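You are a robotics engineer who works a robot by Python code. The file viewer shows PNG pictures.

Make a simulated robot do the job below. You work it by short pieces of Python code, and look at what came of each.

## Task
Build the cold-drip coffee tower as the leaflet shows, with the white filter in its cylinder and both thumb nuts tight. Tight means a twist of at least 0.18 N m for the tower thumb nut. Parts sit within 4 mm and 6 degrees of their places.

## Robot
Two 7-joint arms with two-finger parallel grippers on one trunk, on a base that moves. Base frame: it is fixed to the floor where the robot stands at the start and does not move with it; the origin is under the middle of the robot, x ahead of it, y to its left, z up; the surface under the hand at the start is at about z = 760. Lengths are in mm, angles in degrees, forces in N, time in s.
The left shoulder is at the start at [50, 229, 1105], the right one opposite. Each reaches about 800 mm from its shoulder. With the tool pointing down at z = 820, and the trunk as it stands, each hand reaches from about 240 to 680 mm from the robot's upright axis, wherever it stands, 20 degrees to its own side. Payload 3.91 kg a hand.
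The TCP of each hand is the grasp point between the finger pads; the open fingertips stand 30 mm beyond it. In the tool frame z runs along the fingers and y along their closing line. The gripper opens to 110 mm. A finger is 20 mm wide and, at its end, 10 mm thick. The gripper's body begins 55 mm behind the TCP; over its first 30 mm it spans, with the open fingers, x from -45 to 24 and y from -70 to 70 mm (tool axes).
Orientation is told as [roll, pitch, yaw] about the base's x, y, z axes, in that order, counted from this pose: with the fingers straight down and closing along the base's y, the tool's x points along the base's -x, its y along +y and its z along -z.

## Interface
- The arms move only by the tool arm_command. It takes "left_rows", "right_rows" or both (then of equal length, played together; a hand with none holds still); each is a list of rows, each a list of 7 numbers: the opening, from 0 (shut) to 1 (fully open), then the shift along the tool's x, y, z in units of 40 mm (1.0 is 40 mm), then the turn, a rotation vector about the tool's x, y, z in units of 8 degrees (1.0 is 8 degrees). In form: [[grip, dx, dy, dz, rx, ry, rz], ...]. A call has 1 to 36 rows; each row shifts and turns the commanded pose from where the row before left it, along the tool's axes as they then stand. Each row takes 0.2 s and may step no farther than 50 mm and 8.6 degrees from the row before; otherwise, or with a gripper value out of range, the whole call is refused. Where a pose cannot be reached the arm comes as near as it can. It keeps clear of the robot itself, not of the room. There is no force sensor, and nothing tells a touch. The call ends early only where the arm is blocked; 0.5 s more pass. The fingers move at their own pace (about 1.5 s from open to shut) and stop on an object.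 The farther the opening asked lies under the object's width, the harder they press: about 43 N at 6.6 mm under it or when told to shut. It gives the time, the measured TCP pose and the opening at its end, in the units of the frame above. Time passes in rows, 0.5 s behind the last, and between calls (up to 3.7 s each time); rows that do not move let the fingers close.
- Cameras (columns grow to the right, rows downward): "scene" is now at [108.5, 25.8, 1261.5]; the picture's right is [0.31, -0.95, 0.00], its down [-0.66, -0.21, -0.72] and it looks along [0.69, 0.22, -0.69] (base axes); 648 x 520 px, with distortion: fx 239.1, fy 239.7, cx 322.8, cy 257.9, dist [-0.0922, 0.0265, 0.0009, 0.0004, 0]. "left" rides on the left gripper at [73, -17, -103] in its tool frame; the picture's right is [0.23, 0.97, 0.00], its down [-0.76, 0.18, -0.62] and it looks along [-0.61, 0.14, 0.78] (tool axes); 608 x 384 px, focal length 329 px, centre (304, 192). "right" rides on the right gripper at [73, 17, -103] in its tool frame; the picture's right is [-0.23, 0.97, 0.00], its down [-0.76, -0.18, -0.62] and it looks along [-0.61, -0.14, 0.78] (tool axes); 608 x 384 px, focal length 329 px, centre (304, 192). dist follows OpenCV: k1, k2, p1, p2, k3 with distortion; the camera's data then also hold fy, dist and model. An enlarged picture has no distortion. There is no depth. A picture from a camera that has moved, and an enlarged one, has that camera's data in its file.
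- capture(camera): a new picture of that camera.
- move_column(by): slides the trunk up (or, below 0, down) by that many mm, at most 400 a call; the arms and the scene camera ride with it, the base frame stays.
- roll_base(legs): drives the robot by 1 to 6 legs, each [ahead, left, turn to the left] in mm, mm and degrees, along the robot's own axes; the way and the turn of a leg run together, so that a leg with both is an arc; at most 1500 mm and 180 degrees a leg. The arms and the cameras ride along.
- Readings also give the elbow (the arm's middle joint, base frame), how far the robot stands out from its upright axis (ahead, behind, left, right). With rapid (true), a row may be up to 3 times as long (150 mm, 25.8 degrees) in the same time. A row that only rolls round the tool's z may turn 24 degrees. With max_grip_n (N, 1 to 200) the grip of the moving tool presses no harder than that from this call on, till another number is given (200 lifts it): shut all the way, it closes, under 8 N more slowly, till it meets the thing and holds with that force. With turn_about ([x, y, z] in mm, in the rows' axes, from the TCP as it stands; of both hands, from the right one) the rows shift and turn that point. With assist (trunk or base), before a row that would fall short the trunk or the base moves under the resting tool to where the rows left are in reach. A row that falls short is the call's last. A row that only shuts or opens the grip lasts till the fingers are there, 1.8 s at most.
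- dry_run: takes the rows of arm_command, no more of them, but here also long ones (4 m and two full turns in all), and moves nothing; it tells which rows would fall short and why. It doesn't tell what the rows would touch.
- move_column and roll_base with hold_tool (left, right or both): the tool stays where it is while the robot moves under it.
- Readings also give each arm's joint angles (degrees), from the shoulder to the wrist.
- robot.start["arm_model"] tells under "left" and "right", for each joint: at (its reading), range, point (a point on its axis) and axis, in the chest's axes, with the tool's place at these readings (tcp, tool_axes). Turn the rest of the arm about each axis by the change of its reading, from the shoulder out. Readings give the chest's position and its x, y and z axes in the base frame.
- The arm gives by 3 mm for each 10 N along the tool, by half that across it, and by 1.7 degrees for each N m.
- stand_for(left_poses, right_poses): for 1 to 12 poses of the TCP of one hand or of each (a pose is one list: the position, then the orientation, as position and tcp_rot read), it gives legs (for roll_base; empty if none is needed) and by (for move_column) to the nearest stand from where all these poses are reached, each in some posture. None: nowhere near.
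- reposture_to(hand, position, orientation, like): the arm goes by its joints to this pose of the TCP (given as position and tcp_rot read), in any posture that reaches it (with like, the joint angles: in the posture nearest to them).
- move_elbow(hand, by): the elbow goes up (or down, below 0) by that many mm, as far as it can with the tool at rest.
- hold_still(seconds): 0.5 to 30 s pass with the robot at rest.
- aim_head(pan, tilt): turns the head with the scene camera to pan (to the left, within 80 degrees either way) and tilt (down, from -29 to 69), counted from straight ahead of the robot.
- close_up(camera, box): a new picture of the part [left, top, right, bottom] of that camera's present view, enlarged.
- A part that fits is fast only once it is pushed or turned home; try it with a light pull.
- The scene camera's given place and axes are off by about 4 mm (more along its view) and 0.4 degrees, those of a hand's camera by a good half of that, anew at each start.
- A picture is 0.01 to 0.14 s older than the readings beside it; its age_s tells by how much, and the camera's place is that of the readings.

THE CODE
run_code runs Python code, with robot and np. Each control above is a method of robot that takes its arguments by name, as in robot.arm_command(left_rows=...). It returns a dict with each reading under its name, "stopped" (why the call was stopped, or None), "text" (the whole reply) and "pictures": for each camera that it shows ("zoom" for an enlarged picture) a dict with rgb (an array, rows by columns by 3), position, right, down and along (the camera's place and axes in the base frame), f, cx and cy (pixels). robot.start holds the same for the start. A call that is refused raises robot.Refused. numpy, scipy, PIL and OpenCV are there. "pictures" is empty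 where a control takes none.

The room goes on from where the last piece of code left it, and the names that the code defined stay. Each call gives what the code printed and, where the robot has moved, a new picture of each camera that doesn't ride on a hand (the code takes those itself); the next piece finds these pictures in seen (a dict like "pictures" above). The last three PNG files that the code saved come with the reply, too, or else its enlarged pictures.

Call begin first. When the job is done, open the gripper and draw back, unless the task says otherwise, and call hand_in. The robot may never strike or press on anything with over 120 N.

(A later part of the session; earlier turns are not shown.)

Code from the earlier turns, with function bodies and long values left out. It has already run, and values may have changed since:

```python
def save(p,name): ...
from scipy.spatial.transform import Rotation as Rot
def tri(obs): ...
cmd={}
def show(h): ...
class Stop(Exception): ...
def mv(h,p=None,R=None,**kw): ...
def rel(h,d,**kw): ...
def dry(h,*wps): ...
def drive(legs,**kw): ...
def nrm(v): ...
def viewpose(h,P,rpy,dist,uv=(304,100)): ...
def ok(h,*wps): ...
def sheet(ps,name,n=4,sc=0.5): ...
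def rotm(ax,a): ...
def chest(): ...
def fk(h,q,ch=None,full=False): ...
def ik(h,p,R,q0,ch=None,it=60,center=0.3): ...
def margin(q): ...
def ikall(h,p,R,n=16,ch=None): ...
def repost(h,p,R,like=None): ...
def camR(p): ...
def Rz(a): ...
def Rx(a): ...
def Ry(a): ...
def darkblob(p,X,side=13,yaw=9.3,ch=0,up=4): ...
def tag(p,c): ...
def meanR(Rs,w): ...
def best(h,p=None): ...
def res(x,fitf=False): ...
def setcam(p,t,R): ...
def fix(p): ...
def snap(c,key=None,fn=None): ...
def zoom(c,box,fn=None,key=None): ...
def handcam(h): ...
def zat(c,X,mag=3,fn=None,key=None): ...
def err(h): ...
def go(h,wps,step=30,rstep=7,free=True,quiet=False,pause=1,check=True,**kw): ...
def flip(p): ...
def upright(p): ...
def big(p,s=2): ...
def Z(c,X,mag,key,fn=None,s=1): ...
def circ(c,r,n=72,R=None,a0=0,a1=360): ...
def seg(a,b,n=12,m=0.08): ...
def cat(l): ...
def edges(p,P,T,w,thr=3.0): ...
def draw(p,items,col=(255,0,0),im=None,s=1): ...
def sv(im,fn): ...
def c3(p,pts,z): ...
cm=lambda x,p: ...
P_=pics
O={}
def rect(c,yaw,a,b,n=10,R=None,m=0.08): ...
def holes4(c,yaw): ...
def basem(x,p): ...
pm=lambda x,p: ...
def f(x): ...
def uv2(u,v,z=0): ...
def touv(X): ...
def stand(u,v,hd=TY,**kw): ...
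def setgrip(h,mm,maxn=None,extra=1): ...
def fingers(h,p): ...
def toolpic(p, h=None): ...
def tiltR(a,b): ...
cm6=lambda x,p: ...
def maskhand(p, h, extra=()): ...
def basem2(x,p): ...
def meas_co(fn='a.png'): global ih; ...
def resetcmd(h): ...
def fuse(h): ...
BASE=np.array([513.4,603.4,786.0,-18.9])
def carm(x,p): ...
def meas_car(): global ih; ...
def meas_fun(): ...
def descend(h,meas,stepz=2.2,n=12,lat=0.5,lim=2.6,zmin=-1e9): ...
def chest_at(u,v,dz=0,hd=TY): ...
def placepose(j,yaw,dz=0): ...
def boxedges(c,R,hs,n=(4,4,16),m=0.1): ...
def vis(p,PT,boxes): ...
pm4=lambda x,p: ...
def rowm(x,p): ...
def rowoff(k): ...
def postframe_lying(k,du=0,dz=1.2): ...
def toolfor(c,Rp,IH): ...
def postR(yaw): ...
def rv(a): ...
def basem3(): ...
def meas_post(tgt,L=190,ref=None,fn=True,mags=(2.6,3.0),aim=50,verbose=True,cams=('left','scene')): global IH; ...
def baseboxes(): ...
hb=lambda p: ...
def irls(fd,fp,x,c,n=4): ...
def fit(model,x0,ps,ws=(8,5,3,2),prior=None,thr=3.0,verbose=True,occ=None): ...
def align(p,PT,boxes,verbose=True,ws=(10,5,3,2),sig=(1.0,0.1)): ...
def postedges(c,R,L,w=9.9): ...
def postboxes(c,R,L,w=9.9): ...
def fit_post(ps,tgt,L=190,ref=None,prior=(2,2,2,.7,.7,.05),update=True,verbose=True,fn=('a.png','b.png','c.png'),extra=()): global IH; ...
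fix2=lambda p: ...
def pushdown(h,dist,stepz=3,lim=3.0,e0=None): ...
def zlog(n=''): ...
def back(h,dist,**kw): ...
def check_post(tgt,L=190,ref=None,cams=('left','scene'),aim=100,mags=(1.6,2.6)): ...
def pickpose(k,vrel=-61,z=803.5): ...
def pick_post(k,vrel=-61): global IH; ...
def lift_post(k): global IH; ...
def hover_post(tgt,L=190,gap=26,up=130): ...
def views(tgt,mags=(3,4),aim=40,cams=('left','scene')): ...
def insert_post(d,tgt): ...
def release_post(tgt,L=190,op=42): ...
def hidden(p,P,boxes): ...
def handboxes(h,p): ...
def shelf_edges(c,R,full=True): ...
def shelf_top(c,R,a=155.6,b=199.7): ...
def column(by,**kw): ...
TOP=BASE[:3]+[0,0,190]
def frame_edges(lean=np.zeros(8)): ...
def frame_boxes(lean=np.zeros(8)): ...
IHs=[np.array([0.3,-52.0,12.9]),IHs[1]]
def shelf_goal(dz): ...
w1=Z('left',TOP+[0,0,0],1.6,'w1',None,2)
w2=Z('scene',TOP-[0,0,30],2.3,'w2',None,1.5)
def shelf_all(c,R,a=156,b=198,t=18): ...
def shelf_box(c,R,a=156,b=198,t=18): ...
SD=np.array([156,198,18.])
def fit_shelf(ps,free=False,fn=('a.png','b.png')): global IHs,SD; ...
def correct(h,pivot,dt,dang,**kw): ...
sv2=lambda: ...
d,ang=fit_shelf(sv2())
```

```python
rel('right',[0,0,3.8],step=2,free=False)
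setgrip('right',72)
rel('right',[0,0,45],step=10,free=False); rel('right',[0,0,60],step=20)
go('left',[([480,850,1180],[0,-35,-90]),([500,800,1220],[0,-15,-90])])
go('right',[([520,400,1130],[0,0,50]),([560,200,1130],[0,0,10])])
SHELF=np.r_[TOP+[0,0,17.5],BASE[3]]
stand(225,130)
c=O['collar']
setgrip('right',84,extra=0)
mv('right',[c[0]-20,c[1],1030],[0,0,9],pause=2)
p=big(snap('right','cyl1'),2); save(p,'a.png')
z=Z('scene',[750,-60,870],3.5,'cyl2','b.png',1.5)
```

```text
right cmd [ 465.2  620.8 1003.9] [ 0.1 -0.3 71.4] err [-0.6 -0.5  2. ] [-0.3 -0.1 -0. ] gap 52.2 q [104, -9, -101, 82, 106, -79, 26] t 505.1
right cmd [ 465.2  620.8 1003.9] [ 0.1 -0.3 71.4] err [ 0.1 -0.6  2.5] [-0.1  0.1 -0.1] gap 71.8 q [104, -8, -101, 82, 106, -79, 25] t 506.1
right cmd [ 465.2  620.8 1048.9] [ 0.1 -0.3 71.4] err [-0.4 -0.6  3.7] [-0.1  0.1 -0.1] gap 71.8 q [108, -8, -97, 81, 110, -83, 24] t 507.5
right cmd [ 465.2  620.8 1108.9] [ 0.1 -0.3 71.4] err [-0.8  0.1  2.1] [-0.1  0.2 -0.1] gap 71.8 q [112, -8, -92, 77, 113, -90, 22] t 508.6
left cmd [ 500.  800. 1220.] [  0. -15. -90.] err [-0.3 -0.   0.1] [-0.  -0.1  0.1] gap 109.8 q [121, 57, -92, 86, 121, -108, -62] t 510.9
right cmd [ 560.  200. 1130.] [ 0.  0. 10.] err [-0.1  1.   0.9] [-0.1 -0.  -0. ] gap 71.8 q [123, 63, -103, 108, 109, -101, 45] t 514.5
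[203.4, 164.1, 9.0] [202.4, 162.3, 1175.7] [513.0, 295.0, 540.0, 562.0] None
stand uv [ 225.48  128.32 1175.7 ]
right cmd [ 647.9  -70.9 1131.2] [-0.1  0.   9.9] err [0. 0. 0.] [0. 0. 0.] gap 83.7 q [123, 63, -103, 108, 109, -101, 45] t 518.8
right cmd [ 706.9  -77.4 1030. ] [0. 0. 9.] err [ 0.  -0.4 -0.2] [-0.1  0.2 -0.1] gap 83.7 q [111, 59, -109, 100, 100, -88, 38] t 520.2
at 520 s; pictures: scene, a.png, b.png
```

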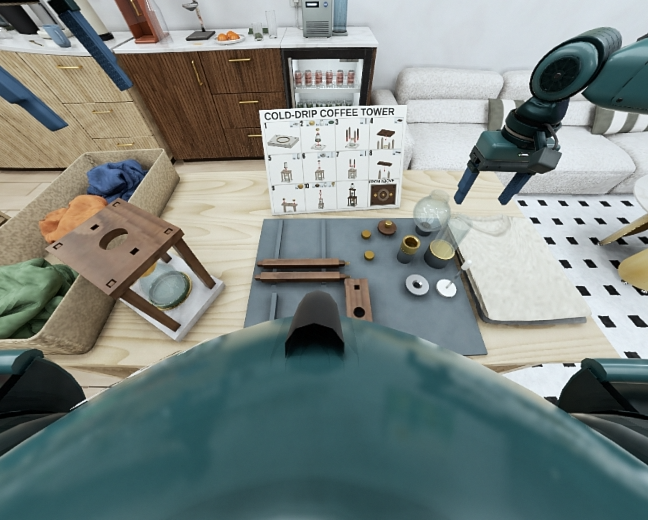

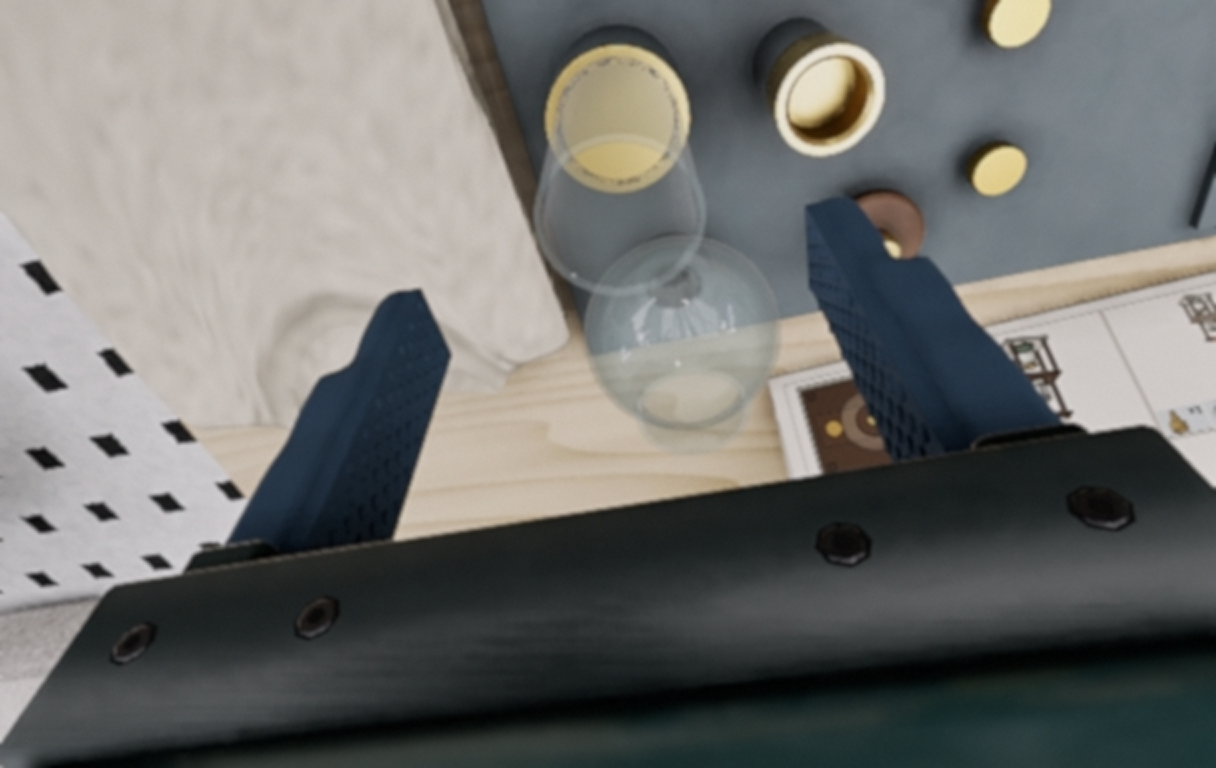

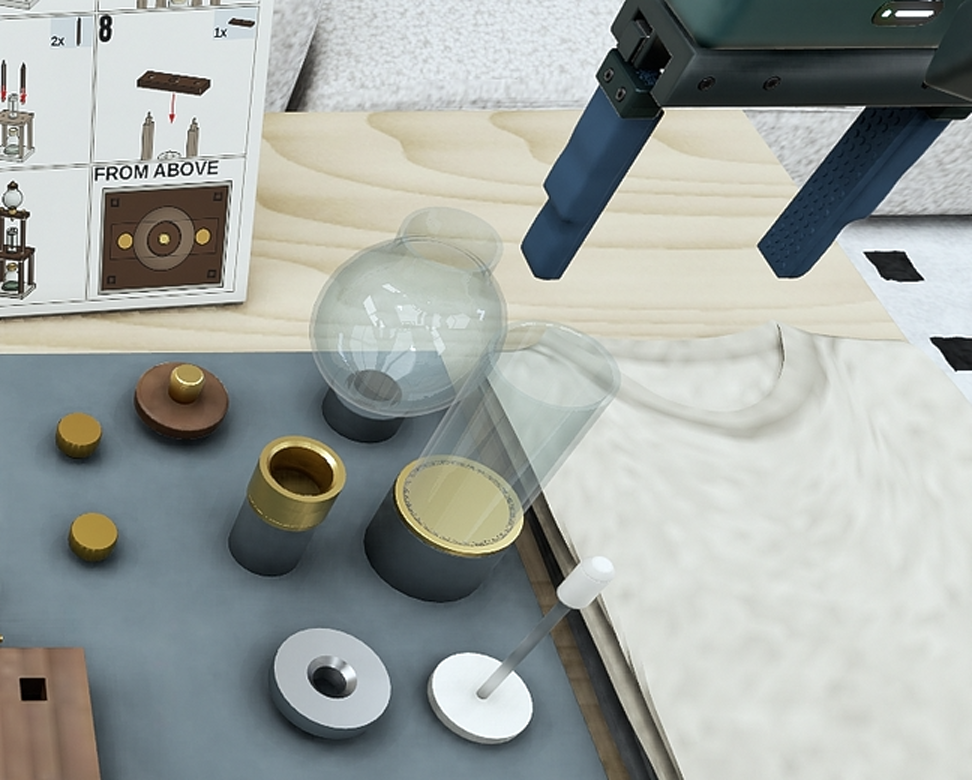

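```python
X,e=tri([(p,620,213),(z,559,366)]); print(X,e)
xc=fit(lambda x,p:cat([circ([x[0],x[1],x[2]],x[3]),circ([x[0],x[1],x[4]],x[5])]),[*O['collar'][:2],X[2],29,816.3,33.2],[p,z],ws=(6,4,2),thr=1.2)
O['cyl']=xc
X,e=tri([(p,683,335),(z,409,327)]); print('globe',X,e)
def sphere(c,r,p,n=72):
    v=np.array(c)-p['position']; D=np.linalg.norm(v); v/=D; a=nrm(np.cross(v,[0,0,1.])); b=np.cross(v,a)
    return circ(np.array(c)-v*r*r/D,r*np.sqrt(1-r*r/D/D),n,R=np.c_[a,b,v])
xg=fit(lambda x,p:sphere(x[:3],x[3],p),[*X,50],[p,z],ws=(8,5,3,2),thr=1.2); O['globe']=xg
X,e=tri([(p,692,410),(z,450,243)]); print('globe top',X,e)
xt=fit(lambda x,p:circ([*xg[:2],x[0]],x[1]),[X[2],24],[p,z],ws=(6,4,2),thr=1.0); O['gtop']=xt
X,e=tri([(p,999,168),(z,78,430),(P_['sC3'],168,473)]); print('nut1',X,e)
O['nut1']=fit(cm,[*X,12.7],[p,z,P_['sC3']],ws=(4,3,2))
X,e=tri([(z,187,378),(P_['sC3'],243,288)]); print('lid knob',X,e); O['lidtop']=X
it=lambda p:[circ([*xc[:2],xc[2]],xc[3]),circ([*xc[:2],xc[4]],xc[5]),sphere(xg[:3],xg[3],p),circ([*xg[:2],xt[0]],xt[1]),cm(O['nut1'],p),cm(O['nut2'],p),cm(O['valve'],p)]
sv(draw(p,it(p)),'a.png'); sv(draw(z,it(z)),'b.png'); sv(draw(P_['sC2'],it(P_['sC2'])),'c.png')
```

```text
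[721.71 -77.23 926.31] [0.48, 0.48]
fit [725.9  -77.33 924.82  28.72 816.96  33.25] n [132, 121] med 0.54 inl 0.76
globe [824.67 -50.69 847.43] [1.02, 1.02]
fit [827.47 -50.92 843.28  50.73] n [70, 69] med 0.48 inl 0.78
globe top [827.35 -51.08 904.8 ] [0.27, 0.27]
fit [905.37  24.24] n [52, 49] med 0.68 inl 0.69
nut1 [774.77 123.37 784.54] [0.88, 0.1, 0.98]
fit [775.56 123.05 784.96  12.93] n [72, 70, 39] med 0.46 inl 0.78
lid knob [809.07  63.48 804.46] [1.24, 1.24]
at 520 s; pictures: a.png, b.png, c.png
```

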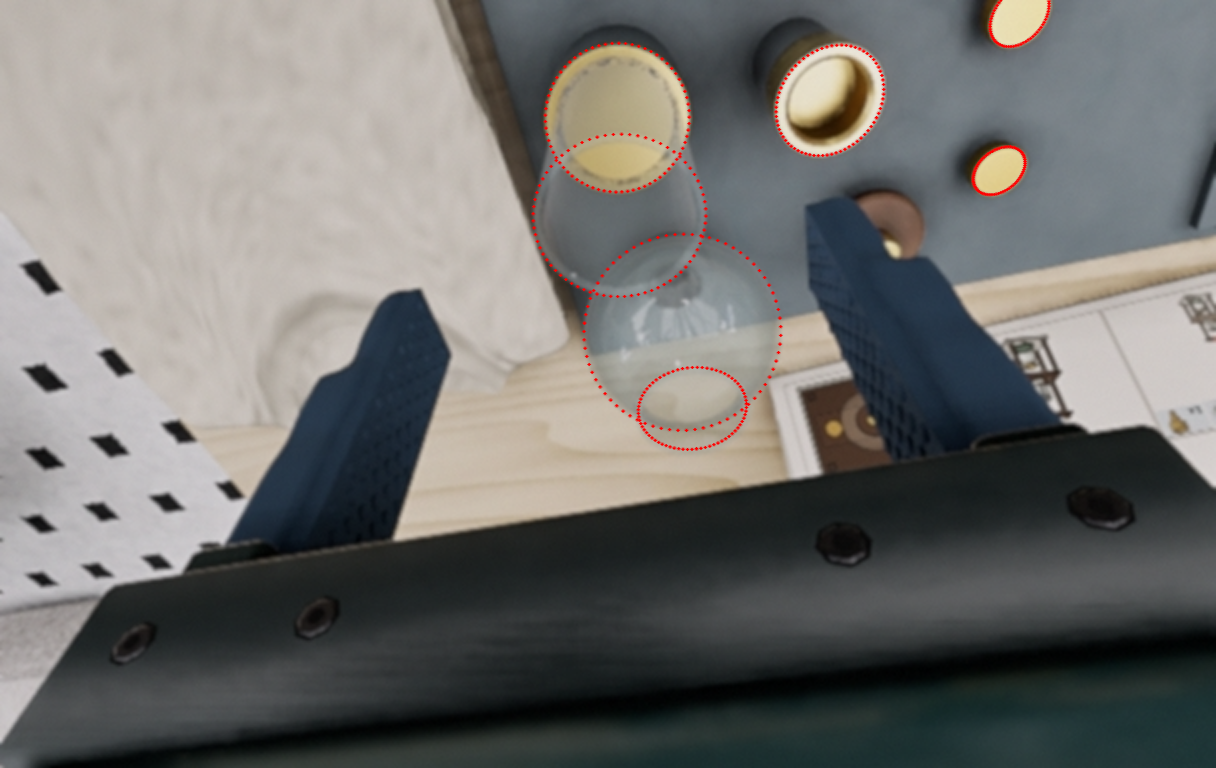

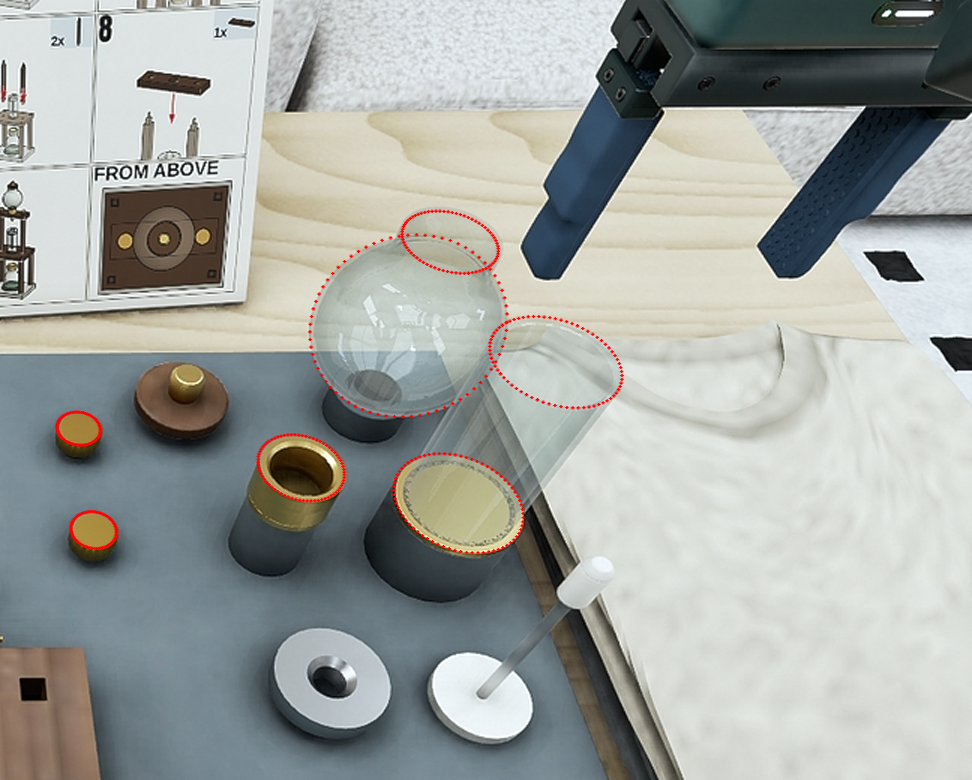

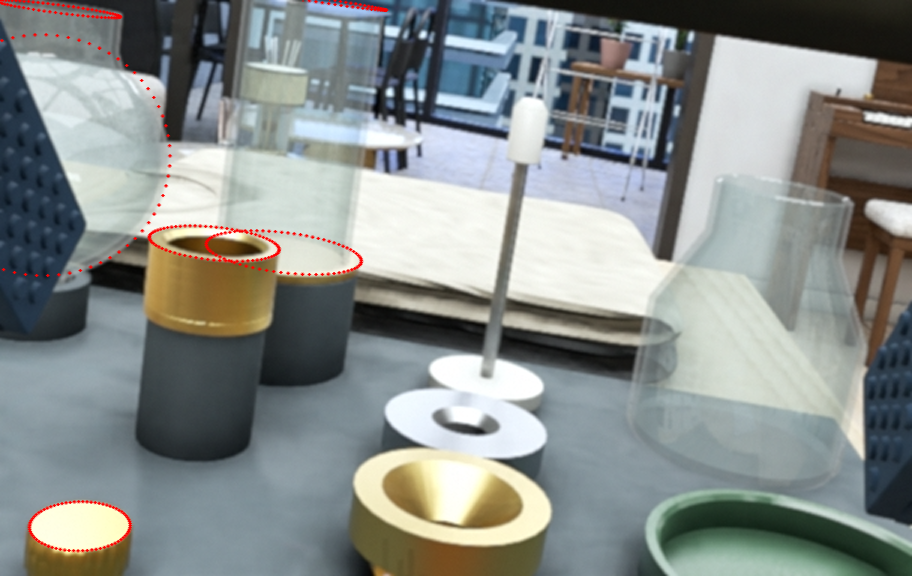

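```python
mv('right',[726.5,-77.4,975],[0,0,9],step=15)
cylm=lambda x,p:cat([circ([x[0],x[1],x[2]],x[3]),circ([x[0],x[1],x[4]],33.25)])
p=maskhand(big(snap('right'),2),'right'); xc=fit(cylm,O['cyl'][:5],[p],prior=[3,3,3,1,.5],thr=1.2)
mv('right',[xc[0],xc[1],926],[0,0,9],step=10,pause=2)
p=maskhand(big(snap('right'),2),'right'); xc=fit(cylm,xc,[p],prior=[3,3,3,1,.5],thr=1.2); t,R=p['tool']; print(R.T@(xc[:3]-t))
sv(draw(p,[cylm(xc,p)]),'a.png')
```

```text
right cmd [726.5 -77.4 975. ] [0. 0. 9.] err [-0.6  0.6  0.1] [-0.2 -0.2 -0.1] gap 83.7 q [104, 57, -110, 96, 96, -81, 37] t 521.5
fit [726.67 -77.26 922.82  28.95 816.4 ] n [132] med 0.3 inl 0.96
right cmd [726.7 -77.3 926. ] [0. 0. 9.] err [0.4 0.5 0.5] [-0.2 -0.2 -0.1] gap 83.7 q [98, 56, -112, 94, 93, -74, 37] t 522.9
fit [727.06 -77.01 922.53  28.99 815.95] n [134] med 0.32 inl 0.93
[ 0.18 -0.04  3.87]
at 523 s; pictures: scene, a.png
```

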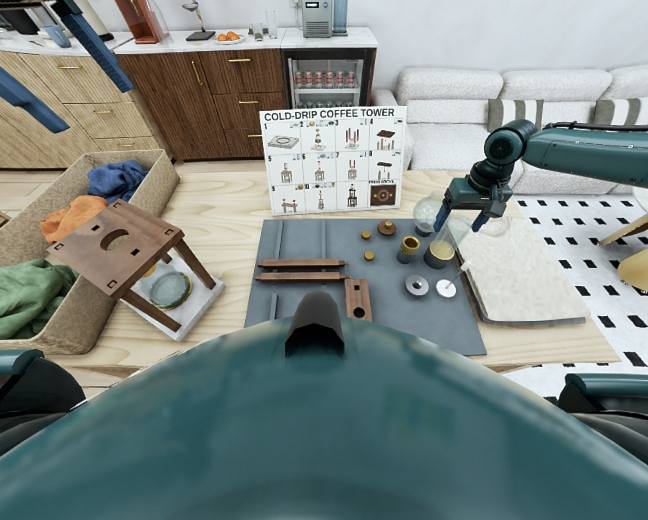

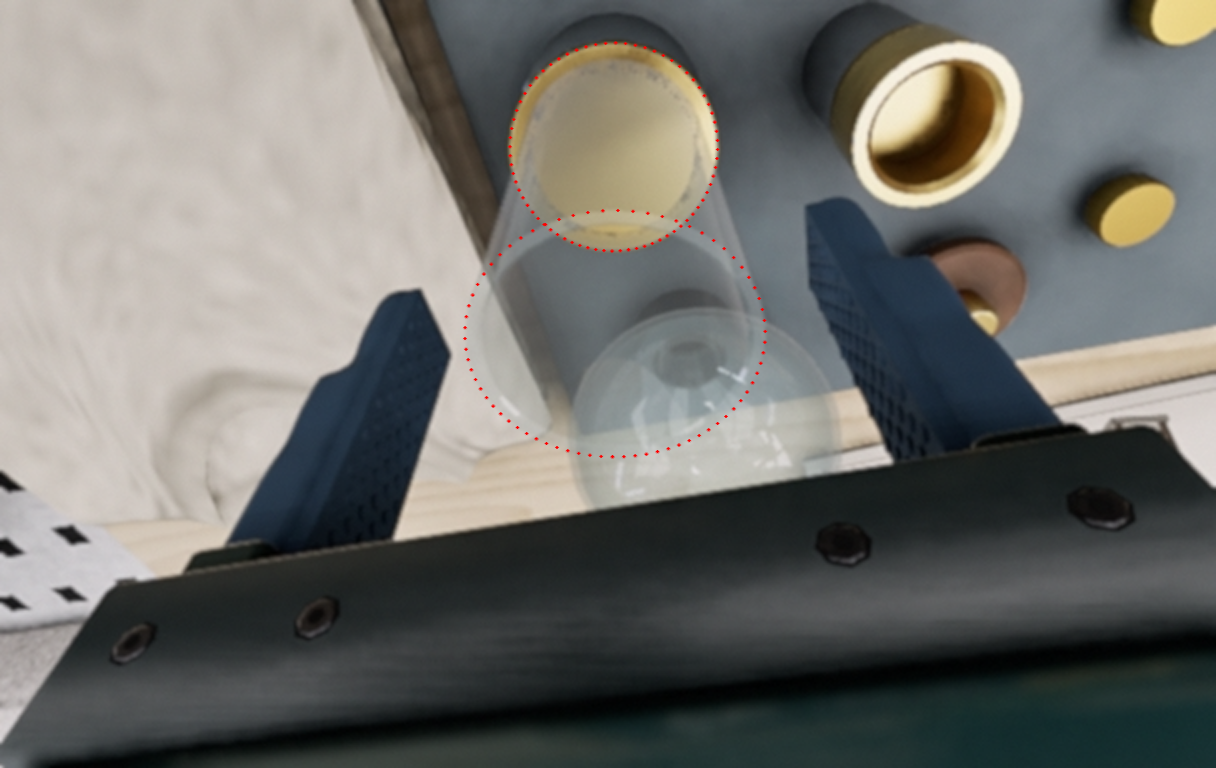

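```python
setgrip('right',0,22)
rel('right',[0,0,20],step=4); rel('right',[0,0,60],step=10,pause=2)
def cyl6(c,R): return cat([circ(c,29,R=R),circ(c+R[:,2]*106.5,33.25,R=R)])   # tool-like frame, z down
p=maskhand(big(snap('right'),2),'right'); q=toolpic(p)
ih=fit(lambda x,p:cyl6(x[:3],tiltR(x[3],x[4])),[0.2,0,3.9,0,0],[q],prior=[3,3,3,2,2],thr=1.2)
sv(draw(q,[cyl6(ih[:3],tiltR(*ih[3:]))]),'a.png')
Z('scene',[727,-77,880],3.5,'tmp','b.png',1.5);
```

```text
right cmd [726.8 -77.1 926.1] [-0.1 -0.   9. ] err [0.6 0.4 0.6] [ 0.3 -0.1 -0.1] gap 56.6 q [98, 56, -112, 94, 94, -74, 37] t 524.7
right cmd [726.8 -77.1 946.1] [-0.1 -0.   9. ] err [ 0.3 -0.5 -0.4] [ 0.4 -0.1 -0.1] gap 56.6 q [100, 57, -111, 95, 94, -77, 37] t 526.0
right cmd [ 726.9  -77.2 1006.1] [ 0.  -0.1  9. ] err [ 1.2  0.3 -1.3] [ 0.2 -0.1 -0.1] gap 56.6 q [106, 57, -109, 95, 98, -84, 36] t 528.6
fit [ 0.3  -0.09  3.93  0.12  0.3 ] n [109] med 0.25 inl 0.86
at 529 s; pictures: scene, a.png, b.png
```

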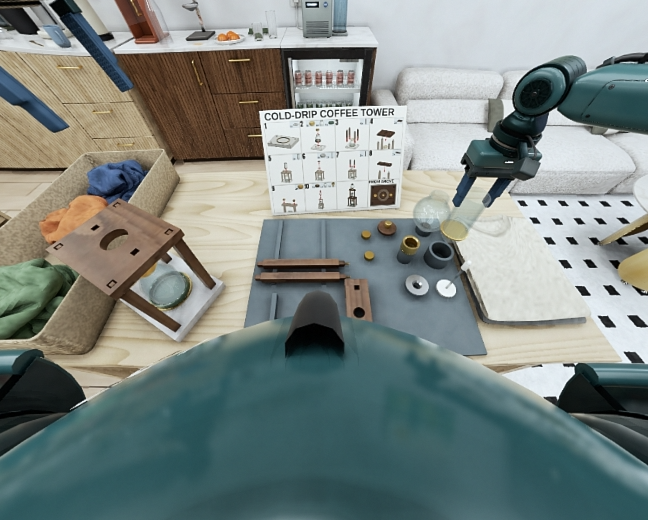

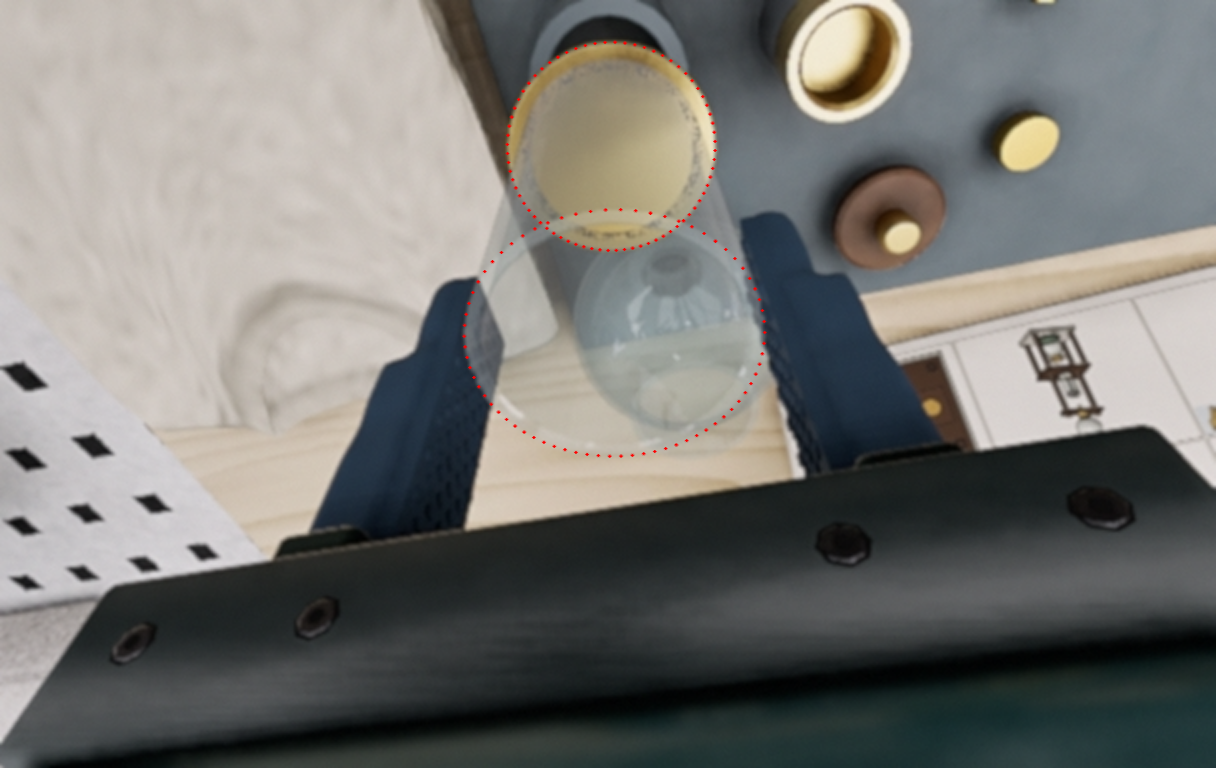

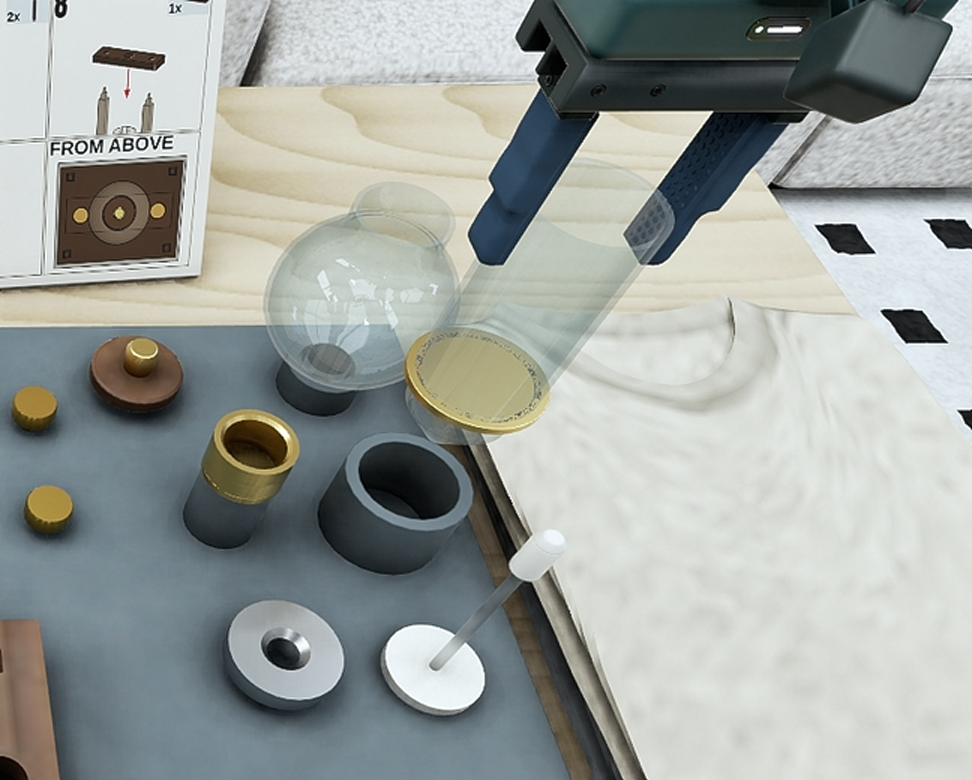

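```python
mv('right',[660,-30,1100],[0,0,20],step=20)
column(100)
stand(180,430)
print(cmd['left'][0],cmd['right'][0])
p,R=viewpose('left',SHELF[:3]+[0,0,20],[0,-52,-75],400); print(p)
go('left',[([480,880,1200],[0,-35,-85]),(p,R)],pause=1)
go('right',[([540,450,1220],[0,0,30]),([SHELF[0],SHELF[1],1200],[0,0,26])],step=25)
mv('right',[SHELF[0],SHELF[1],1168],[0,0,26],step=10,pause=2)
def shelfref(): return cat([shelf_top(SHELF[:3],Rz(SHELF[3]),155.4,199.6)])
def meas_cyl(fn='a.png'):
    global ih
    p=big(snap('right'),2); t,R=p['tool']; maskhand(p,'right'); q=toolpic(p)
    ih=fit(lambda x,p:cyl6(x[:3],tiltR(x[3],x[4])),ih,[q],ws=(5,3,2),prior=[1,1,1,.5,.5],thr=1.2,verbose=False)
    Ri=R@tiltR(*ih[3:]); top=t+R@ih[:3]; col=top+Ri[:,2]*106.5
    maskhand(p,'right',[np.vstack([circ(top,31,R=Ri)[0],circ(col,35,R=Ri)[0],circ(col+Ri[:,2]*25,26,R=Ri)[0]])])
    x=fit(lambda x,p:shelf_top(x[:3],Rz(x[3]),155.4,199.6),SHELF,[p],ws=(10,5,3,2),prior=[3,3,1,1],verbose=False)
    d=col-x[:3]; print('  ih',ih,'collar-shelf',d,'shelf',x,'axis',Ri[:2,2]*57.3)
    sv(draw(p,[cyl6(top,Ri)],(0,255,0),draw(p,[shelf_top(x[:3],Rz(x[3]),155.4,199.6)])),fn); return d
d=meas_cyl()
z=Z('left',SHELF[:3]+[0,0,30],2.5,'tmp',None,1.5); save(z,'b.png')
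```

```text
right cmd [ 660.  -30. 1100.] [ 0.  0. 20.] err [-0.7  0.1  1.1] [-0.1  0.   0.1] gap 56.6 q [118, 57, -103, 108, 107, -95, 39] t 530.4
[203.6, 163.3, 1274.5] [-496.0, 7.0]
[105.6, 457.5, 8.7] [108.0, 457.7, 1276.3] [513.0, 295.0, 540.0, 544.0] None
stand uv [ 178.88  434.92 1276.3 ]
[ 497.71  822.95 1320.06] [ 565.65  263.01 1200.49]
[ 425.76  850.18 1116.3 ]
left cmd [ 425.8  850.2 1116.3] [  0. -52. -75.] err [-1.8 -0.6  0.3] [0.1 0.  0.3] gap 109.8 q [90, 92, -97, 105, 140, -69, -83] t 539.1
right cmd [ 513.4  603.4 1200. ] [ 0.  0. 26.] err [-1.6  0.3 -1.7] [0.2 0.1 0.2] gap 56.6 q [113, -1, -97, 78, 114, -87, 60] t 542.7
right cmd [ 513.4  603.4 1168. ] [ 0.  0. 26.] err [-0.1  0.7  0.2] [-0.1  0.1 -0.1] gap 56.6 q [111, -1, -100, 80, 113, -84, 60] t 543.9
  ih [-0.05 -0.01  4.51  0.12  0.2 ] collar-shelf [-0.24  0.49 63.96] shelf [513.19 603.16 993.37 -18.89] axis [-0.19 -0.29]
at 544 s; pictures: scene, a.png, b.png
```

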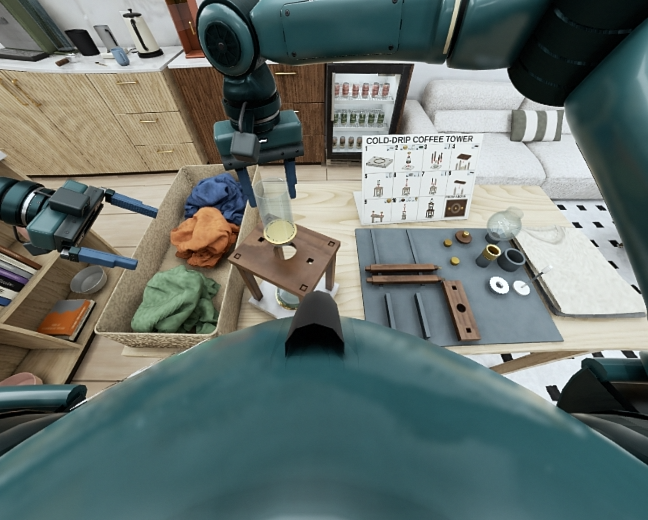

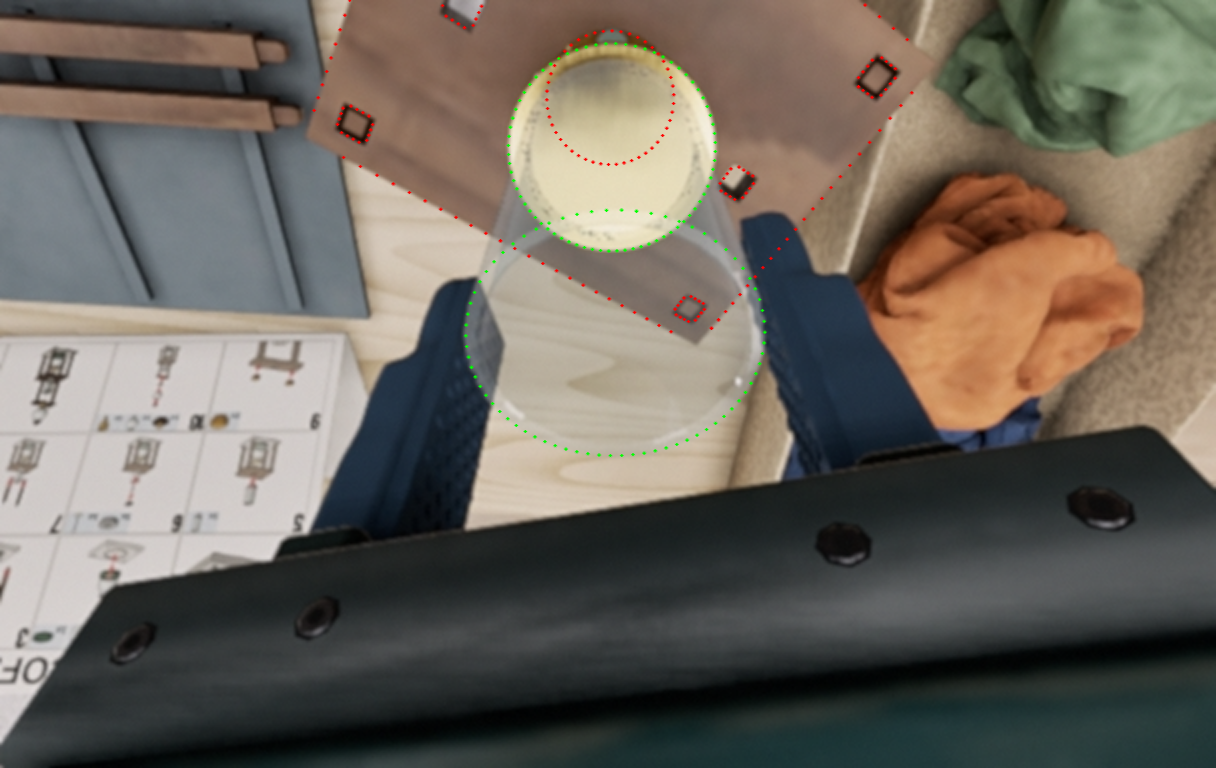

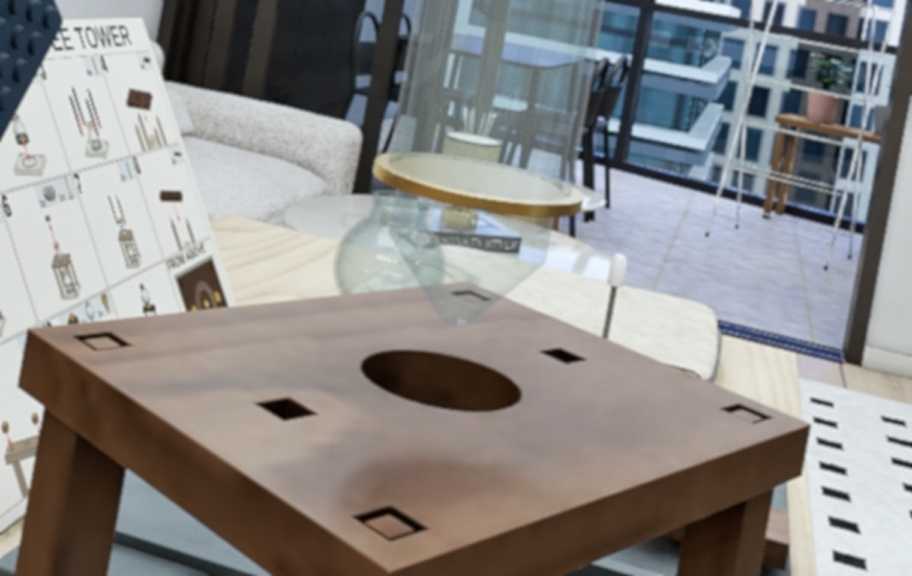

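```python
rel('right',[-d[0],-d[1],28-d[2]],step=8,pause=2)
d=meas_cyl()
d,lag=descend('right',meas_cyl,3.0,12,0.6,2.8)
z=Z('left',SHELF[:3]+[0,0,30],2.5,'tmp',None,1.5); save(z,'b.png')
```

```text
right cmd [ 513.6  603.2 1132.1] [-0.  0. 26.] err [0.4 0.1 0.7] [-0.   0.1 -0. ] gap 56.6 q [108, -1, -102, 81, 110, -81, 61] t 545.4
  ih [ 0.02 -0.07  4.45  0.08  0.2 ] collar-shelf [ 0.23 -0.43 28.64] shelf [513.58 603.2  993.1  -18.89] axis [-0.22 -0.22]
  ih [ 0.05 -0.02  4.34  0.1   0.2 ] collar-shelf [ 0.22 -0.42 28.71] shelf [513.56 603.19 993.15 -18.88] axis [-0.21 -0.23]
  ih [ 0.02 -0.05  4.48  0.09  0.2 ] collar-shelf [ 0.5  -1.22 25.59] shelf [513.58 603.22 993.34 -18.9 ] axis [-0.23 -0.23]
step 0 lag 0.0 err [ 1.1 -1.3  0.5] [ 0.   0.1 -0. ]
  ih [ 0.06 -0.06  4.36  0.08  0.19] collar-shelf [ 0.58 -0.15 22.81] shelf [512.8  603.93 993.06 -18.85] axis [-0.21 -0.24]
step 1 lag 0.2 err [0.4 0.1 0.7] [-0.   0.1  0. ]
  ih [ 0.07 -0.04  4.29  0.09  0.2 ] collar-shelf [ 0.2  -0.06 19.78] shelf [513.4  602.95 993.72 -18.88] axis [-0.16 -0.32]
step 2 lag 0.2 err [ 1.1 -0.7  1. ] [-0.1 -0.  -0. ]
  ih [ 0.04 -0.03  4.31  0.09  0.21] collar-shelf [ 0.34 -0.08 16.69] shelf [512.9  603.11 992.98 -18.88] axis [-0.22 -0.31]
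step 3 lag 0.1 err [ 0.9 -0.5  0.1] [-0.1  0.  -0.1]
  ih [ 0.05 -0.08  4.43  0.07  0.19] collar-shelf [-0.11 -0.01 12.5 ] shelf [513.2  603.72 993.45 -18.86] axis [-0.14 -0.17]
step 4 lag 0.0 err [ 0.6 -0.5 -0.1] [ 0. -0. -0.]
  ih [ 0.05 -0.07  4.36  0.08  0.19] collar-shelf [-0.05 -0.16 10.61] shelf [513.76 602.89 993.02 -18.93] axis [-0.14 -0.17]
step 5 lag 1.1 err [ 1.3 -1.4  0. ] [ 0.1 -0.  -0.1]
  ih [ 0.09 -0.08  4.25  0.07  0.18] collar-shelf [ 0.05 -0.28  7.71] shelf [513.85 603.05 993.1  -18.85] axis [-0.18 -0.16]
step 6 lag 1.2 err [ 1.8 -1.3  0.2] [ 0.1  0.  -0.1]
  ih [ 0.08 -0.1   4.33  0.06  0.17] collar-shelf [ 0.   -0.2   4.33] shelf [513.64 603.32 993.54 -18.85] axis [-0.09 -0.18]
step 7 lag 0.8 err [ 1.5 -1.1  0.2] [-0.  -0.1  0. ]
  ih [ 0.05 -0.11  4.33  0.06  0.18] collar-shelf [-0.12 -0.01  3.16] shelf [514.21 603.52 993.45 -18.89] axis [-0.01 -0.07]
step 8 lag 2.7 err [ 1.7 -1.   2. ] [ 0.1 -0.1 -0.1]
  ih [ 0.1  -0.13  4.2   0.04  0.17] collar-shelf [-0.14 -0.07  3.27] shelf [513.46 604.14 993.08 -18.85] axis [0.01 0.04]
step 9 lag 5.8 err [ 0.7 -0.6  4.5] [ 0.2 -0.1 -0. ]
at 553 s; pictures: scene, a.png, b.png
```

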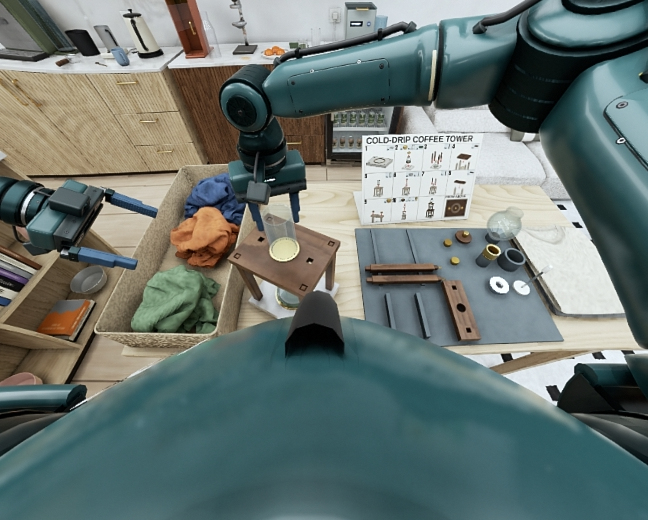

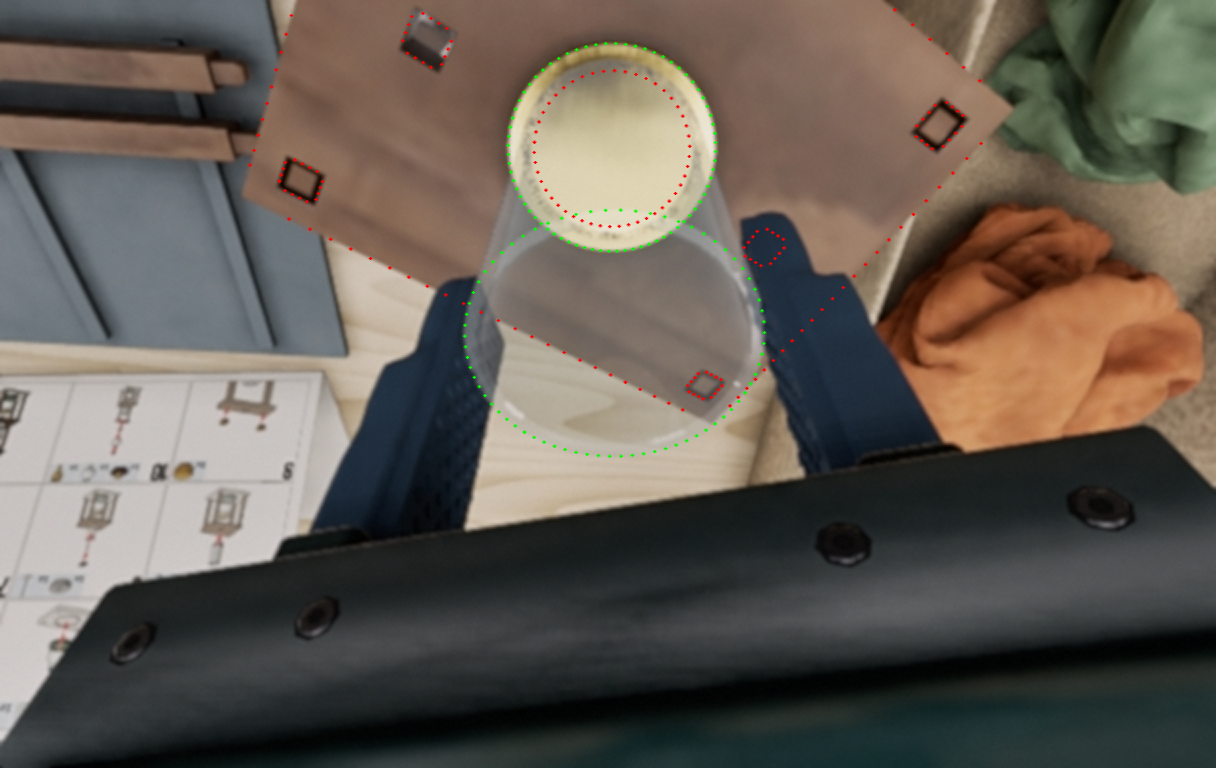

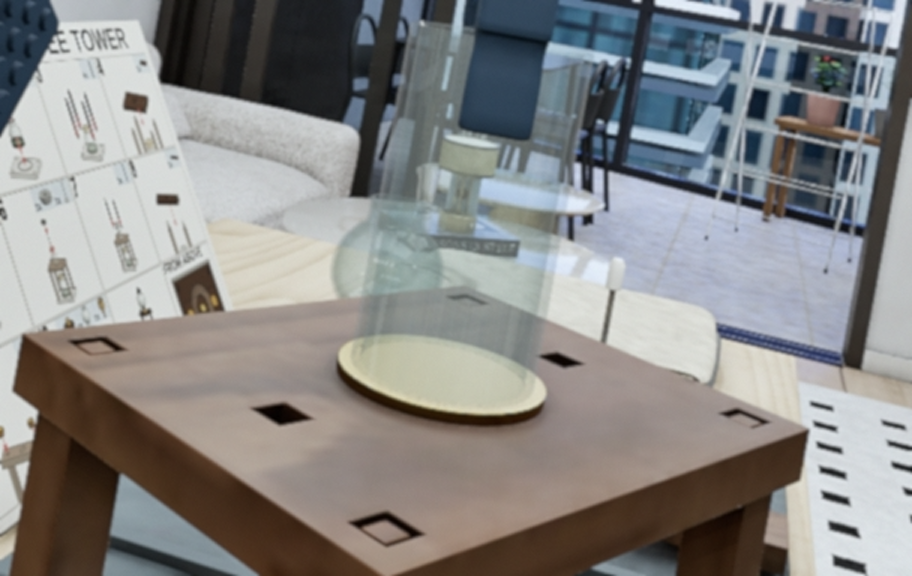

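```python
rel('right',[0,0,4.5],step=2,free=False)
setgrip('right',82)
rel('right',[0,0,45],step=10,free=False); rel('right',[0,0,40],step=20)
SHELF=np.array([513.5,603.4,993.3,-18.88])
CYLTOP=SHELF[:3]+[0,0,3.2+106.5]
def park_left(): go('left',[([480,880,1230],[0,-35,-85]),([470,840,1330],[0,-15,-90])])
park_left()
go('right',[([560,450,1210],[0,0,20]),([560,260,1200],[0,0,10])])
stand(215,130)
f0=O['filtb']
setgrip('right',32,extra=0)
mv('right',[f0[0],f0[1],1050],[0,0,9]); column(-80)
mv('right',[f0[0],f0[1],945],[0,0,9],step=15,pause=2)
p=maskhand(big(snap('right'),2),'right')
def cyl_sil(c0,c1,r,p,n=8):
    ax=nrm(c1-c0); v=c0-p['position']; v=v-ax*(v@ax); D=np.linalg.norm(v); v/=D; s=np.cross(ax,v); k=np.sqrt(1-r*r/D/D)
    return cat([seg(c0+o,c1+o,n) for o in(-v*r*r/D+s*r*k,-v*r*r/D-s*r*k)])
xf=fit(cm,f0,[p],prior=[3,3,.5,.3],ws=(5,3,2))
sv(draw(p,[cm(xf,p),circ([*xf[:2],898.5],4.5),circ([*xf[:2],895],6.3),circ([*xf[:2],875],6.3)]),'a.png')
```

```text
right cmd [ 512.8  604.8 1106.8] [-0.   0.1 26. ] err [-0.3 -1.2  0.2] [-0.  -0.2  0. ] gap 56.6 q [106, -1, -105, 82, 108, -78, 62] t 554.1
right cmd [ 512.8  604.8 1106.8] [-0.   0.1 26. ] err [-0.  -1.2  0.4] [-0.  -0.2  0. ] gap 81.9 q [106, -1, -105, 82, 108, -78, 62] t 555.1
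right cmd [ 512.8  604.8 1151.8] [-0.   0.1 26. ] err [-0.5 -0.9  0.1] [ 0.  -0.2  0.1] gap 81.9 q [109, -1, -101, 81, 111, -83, 61] t 556.5
right cmd [ 512.8  604.8 1191.8] [-0.   0.1 26. ] err [-2.  -1.3  0.2] [-0.1 -0.2  0. ] gap 81.9 q [113, -1, -99, 79, 114, -86, 60] t 557.5
left cmd [ 470.  840. 1330.] [  0. -15. -90.] err [ 1.4  0.8 -0.5] [ 0.1 -0.1 -0.3] gap 109.8 q [122, 61, -89, 88, 121, -113, -61] t 559.8
right cmd [ 560.  260. 1200.] [ 0.  0. 10.] err [ 0.8  0.5 -0.5] [ 0.2 -0.1 -0.1] gap 81.9 q [119, 58, -104, 109, 108, -94, 49] t 563.0
[189.0, 155.7, 8.2] [193.1, 157.3, 1275.5] [489.0, 295.0, 551.0, 547.0] None
stand uv [ 215.5   124.86 1275.5 ]
right cmd [ 644.8  -41.6 1198.9] [ 0.2 -0.1  9.6] err [0.1 0.  0.5] [ 0. -0.  0.] gap 31.7 q [119, 58, -104, 109, 108, -94, 49] t 569.4
right cmd [ 633.1  -92.3 1050. ] [0. 0. 9.] err [-1.2 -0.2  1.1] [ 0.2 -0.1  0.2] gap 31.7 q [104, 68, -114, 115, 90, -78, 45] t 571.1
[192.1, 156.9, 1196.6] [-416.0, 87.0]
right cmd [633.1 -92.3 945. ] [0. 0. 9.] err [-0.3 -0.5 -1.8] [-0.2 -0.1 -0. ] gap 31.7 q [101, 67, -116, 114, 88, -74, 46] t 574.3
fit [632.81 -92.29 777.49  25.08] n [70] med 0.11 inl 1.0
at 574 s; pictures: scene, a.png
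```

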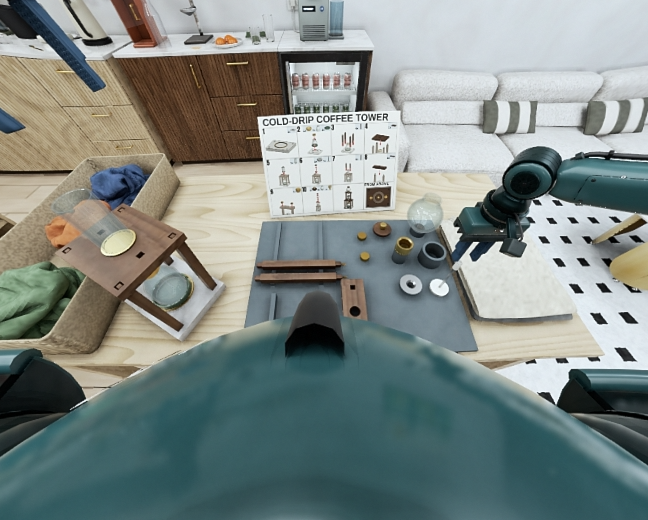

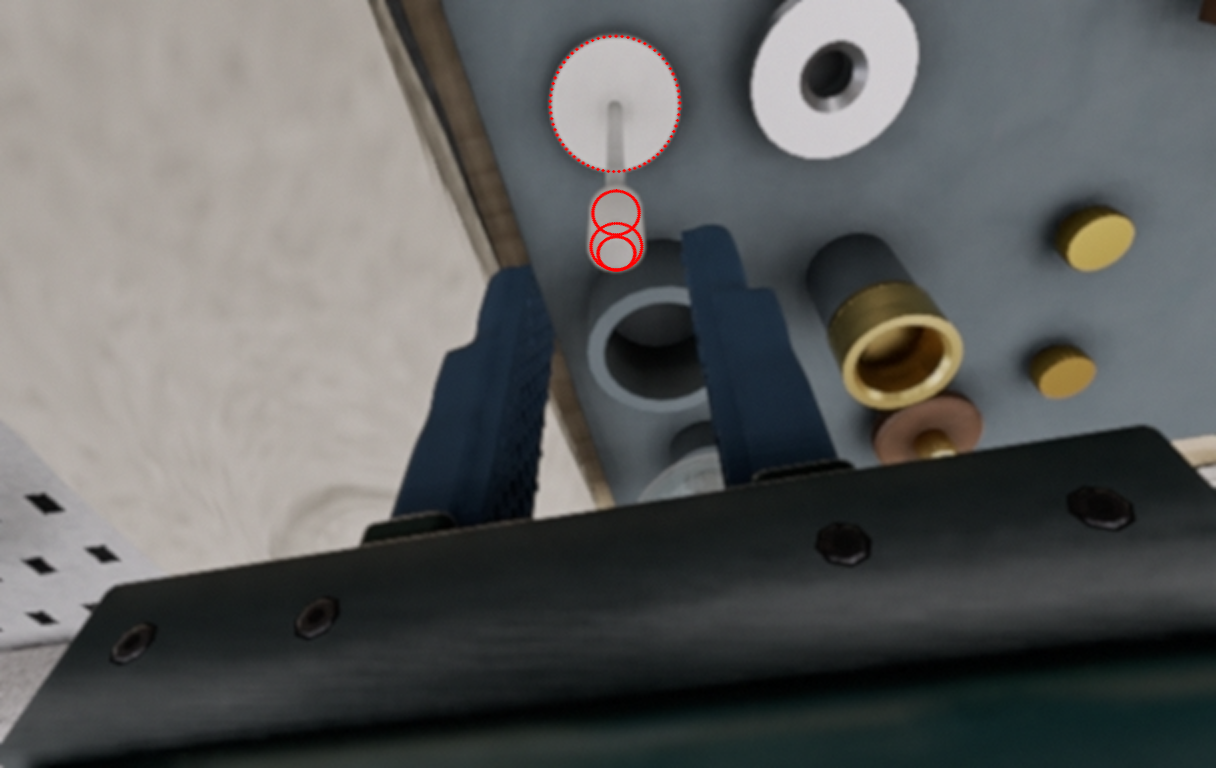

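```python
mv('right',[xf[0],xf[1],909],[0,0,9],step=10,pause=2)
for i in range(2):
    p=maskhand(big(snap('right'),2),'right'); xf=fit(cm,xf,[p],prior=[3,3,.5,.3],ws=(5,3,2)); t,R=p['tool']
    k=R.T@(np.r_[xf[:2],890]-t); print('knob in tool',k)
    if abs(k[1])<0.6 and abs(k[0])<1.5: break
    rel('right',R@np.array([k[0],k[1],0]),free=False,pause=2)
setgrip('right',0,20)
rel('right',[0,0,30],step=8,pause=2)
p=maskhand(big(snap('right'),2),'right'); q=toolpic(p)
def filt6(c,R): return cat([circ(c+R[:,2]*121,25.05,R=R)])
ih=fit(lambda x,p:circ(x[:3],25.05),[0,0,131],[q],prior=[5,5,.7],ws=(10,5,3,2))
sv(draw(q,[circ(ih,25.05)]),'a.png')
```

```text
right cmd [632.8 -92.3 909. ] [0. 0. 9.] err [-0.5  0.6 -0.5] [-0.2 -0.1 -0.1] gap 31.7 q [97, 65, -117, 113, 84, -70, 47] t 575.6
fit [632.8  -92.78 777.48  25.05] n [70] med 0.11 inl 1.0
knob in tool [-0.32 -0.86 18.47]
right cmd [633.1 -92.9 908.8] [-0.1 -0.   9. ] err [ 0.8 -0.2  0. ] [-0.1 -0.1 -0.1] gap 31.7 q [97, 65, -117, 112, 84, -70, 47] t 576.3
fit [633.48 -92.6  777.5   25.1 ] n [70] med 0.11 inl 1.0
knob in tool [ 0.45  0.29 18.94]
right cmd [633.1 -92.9 908.8] [-0.1 -0.   9. ] err [0.8 0.2 0. ] [-0.1 -0.1 -0.1] gap 12.8 q [97, 65, -117, 112, 84, -70, 47] t 578.1
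right cmd [633.1 -92.9 938.8] [-0.1 -0.   9. ] err [ 0.7 -0.1  1.5] [-0.1 -0.1 -0.1] gap 12.8 q [100, 67, -115, 114, 87, -74, 46] t 579.4
fit [  0.82   0.58 130.64] n [66] med 0.23 inl 0.85
at 579 s; pictures: scene, a.png
```

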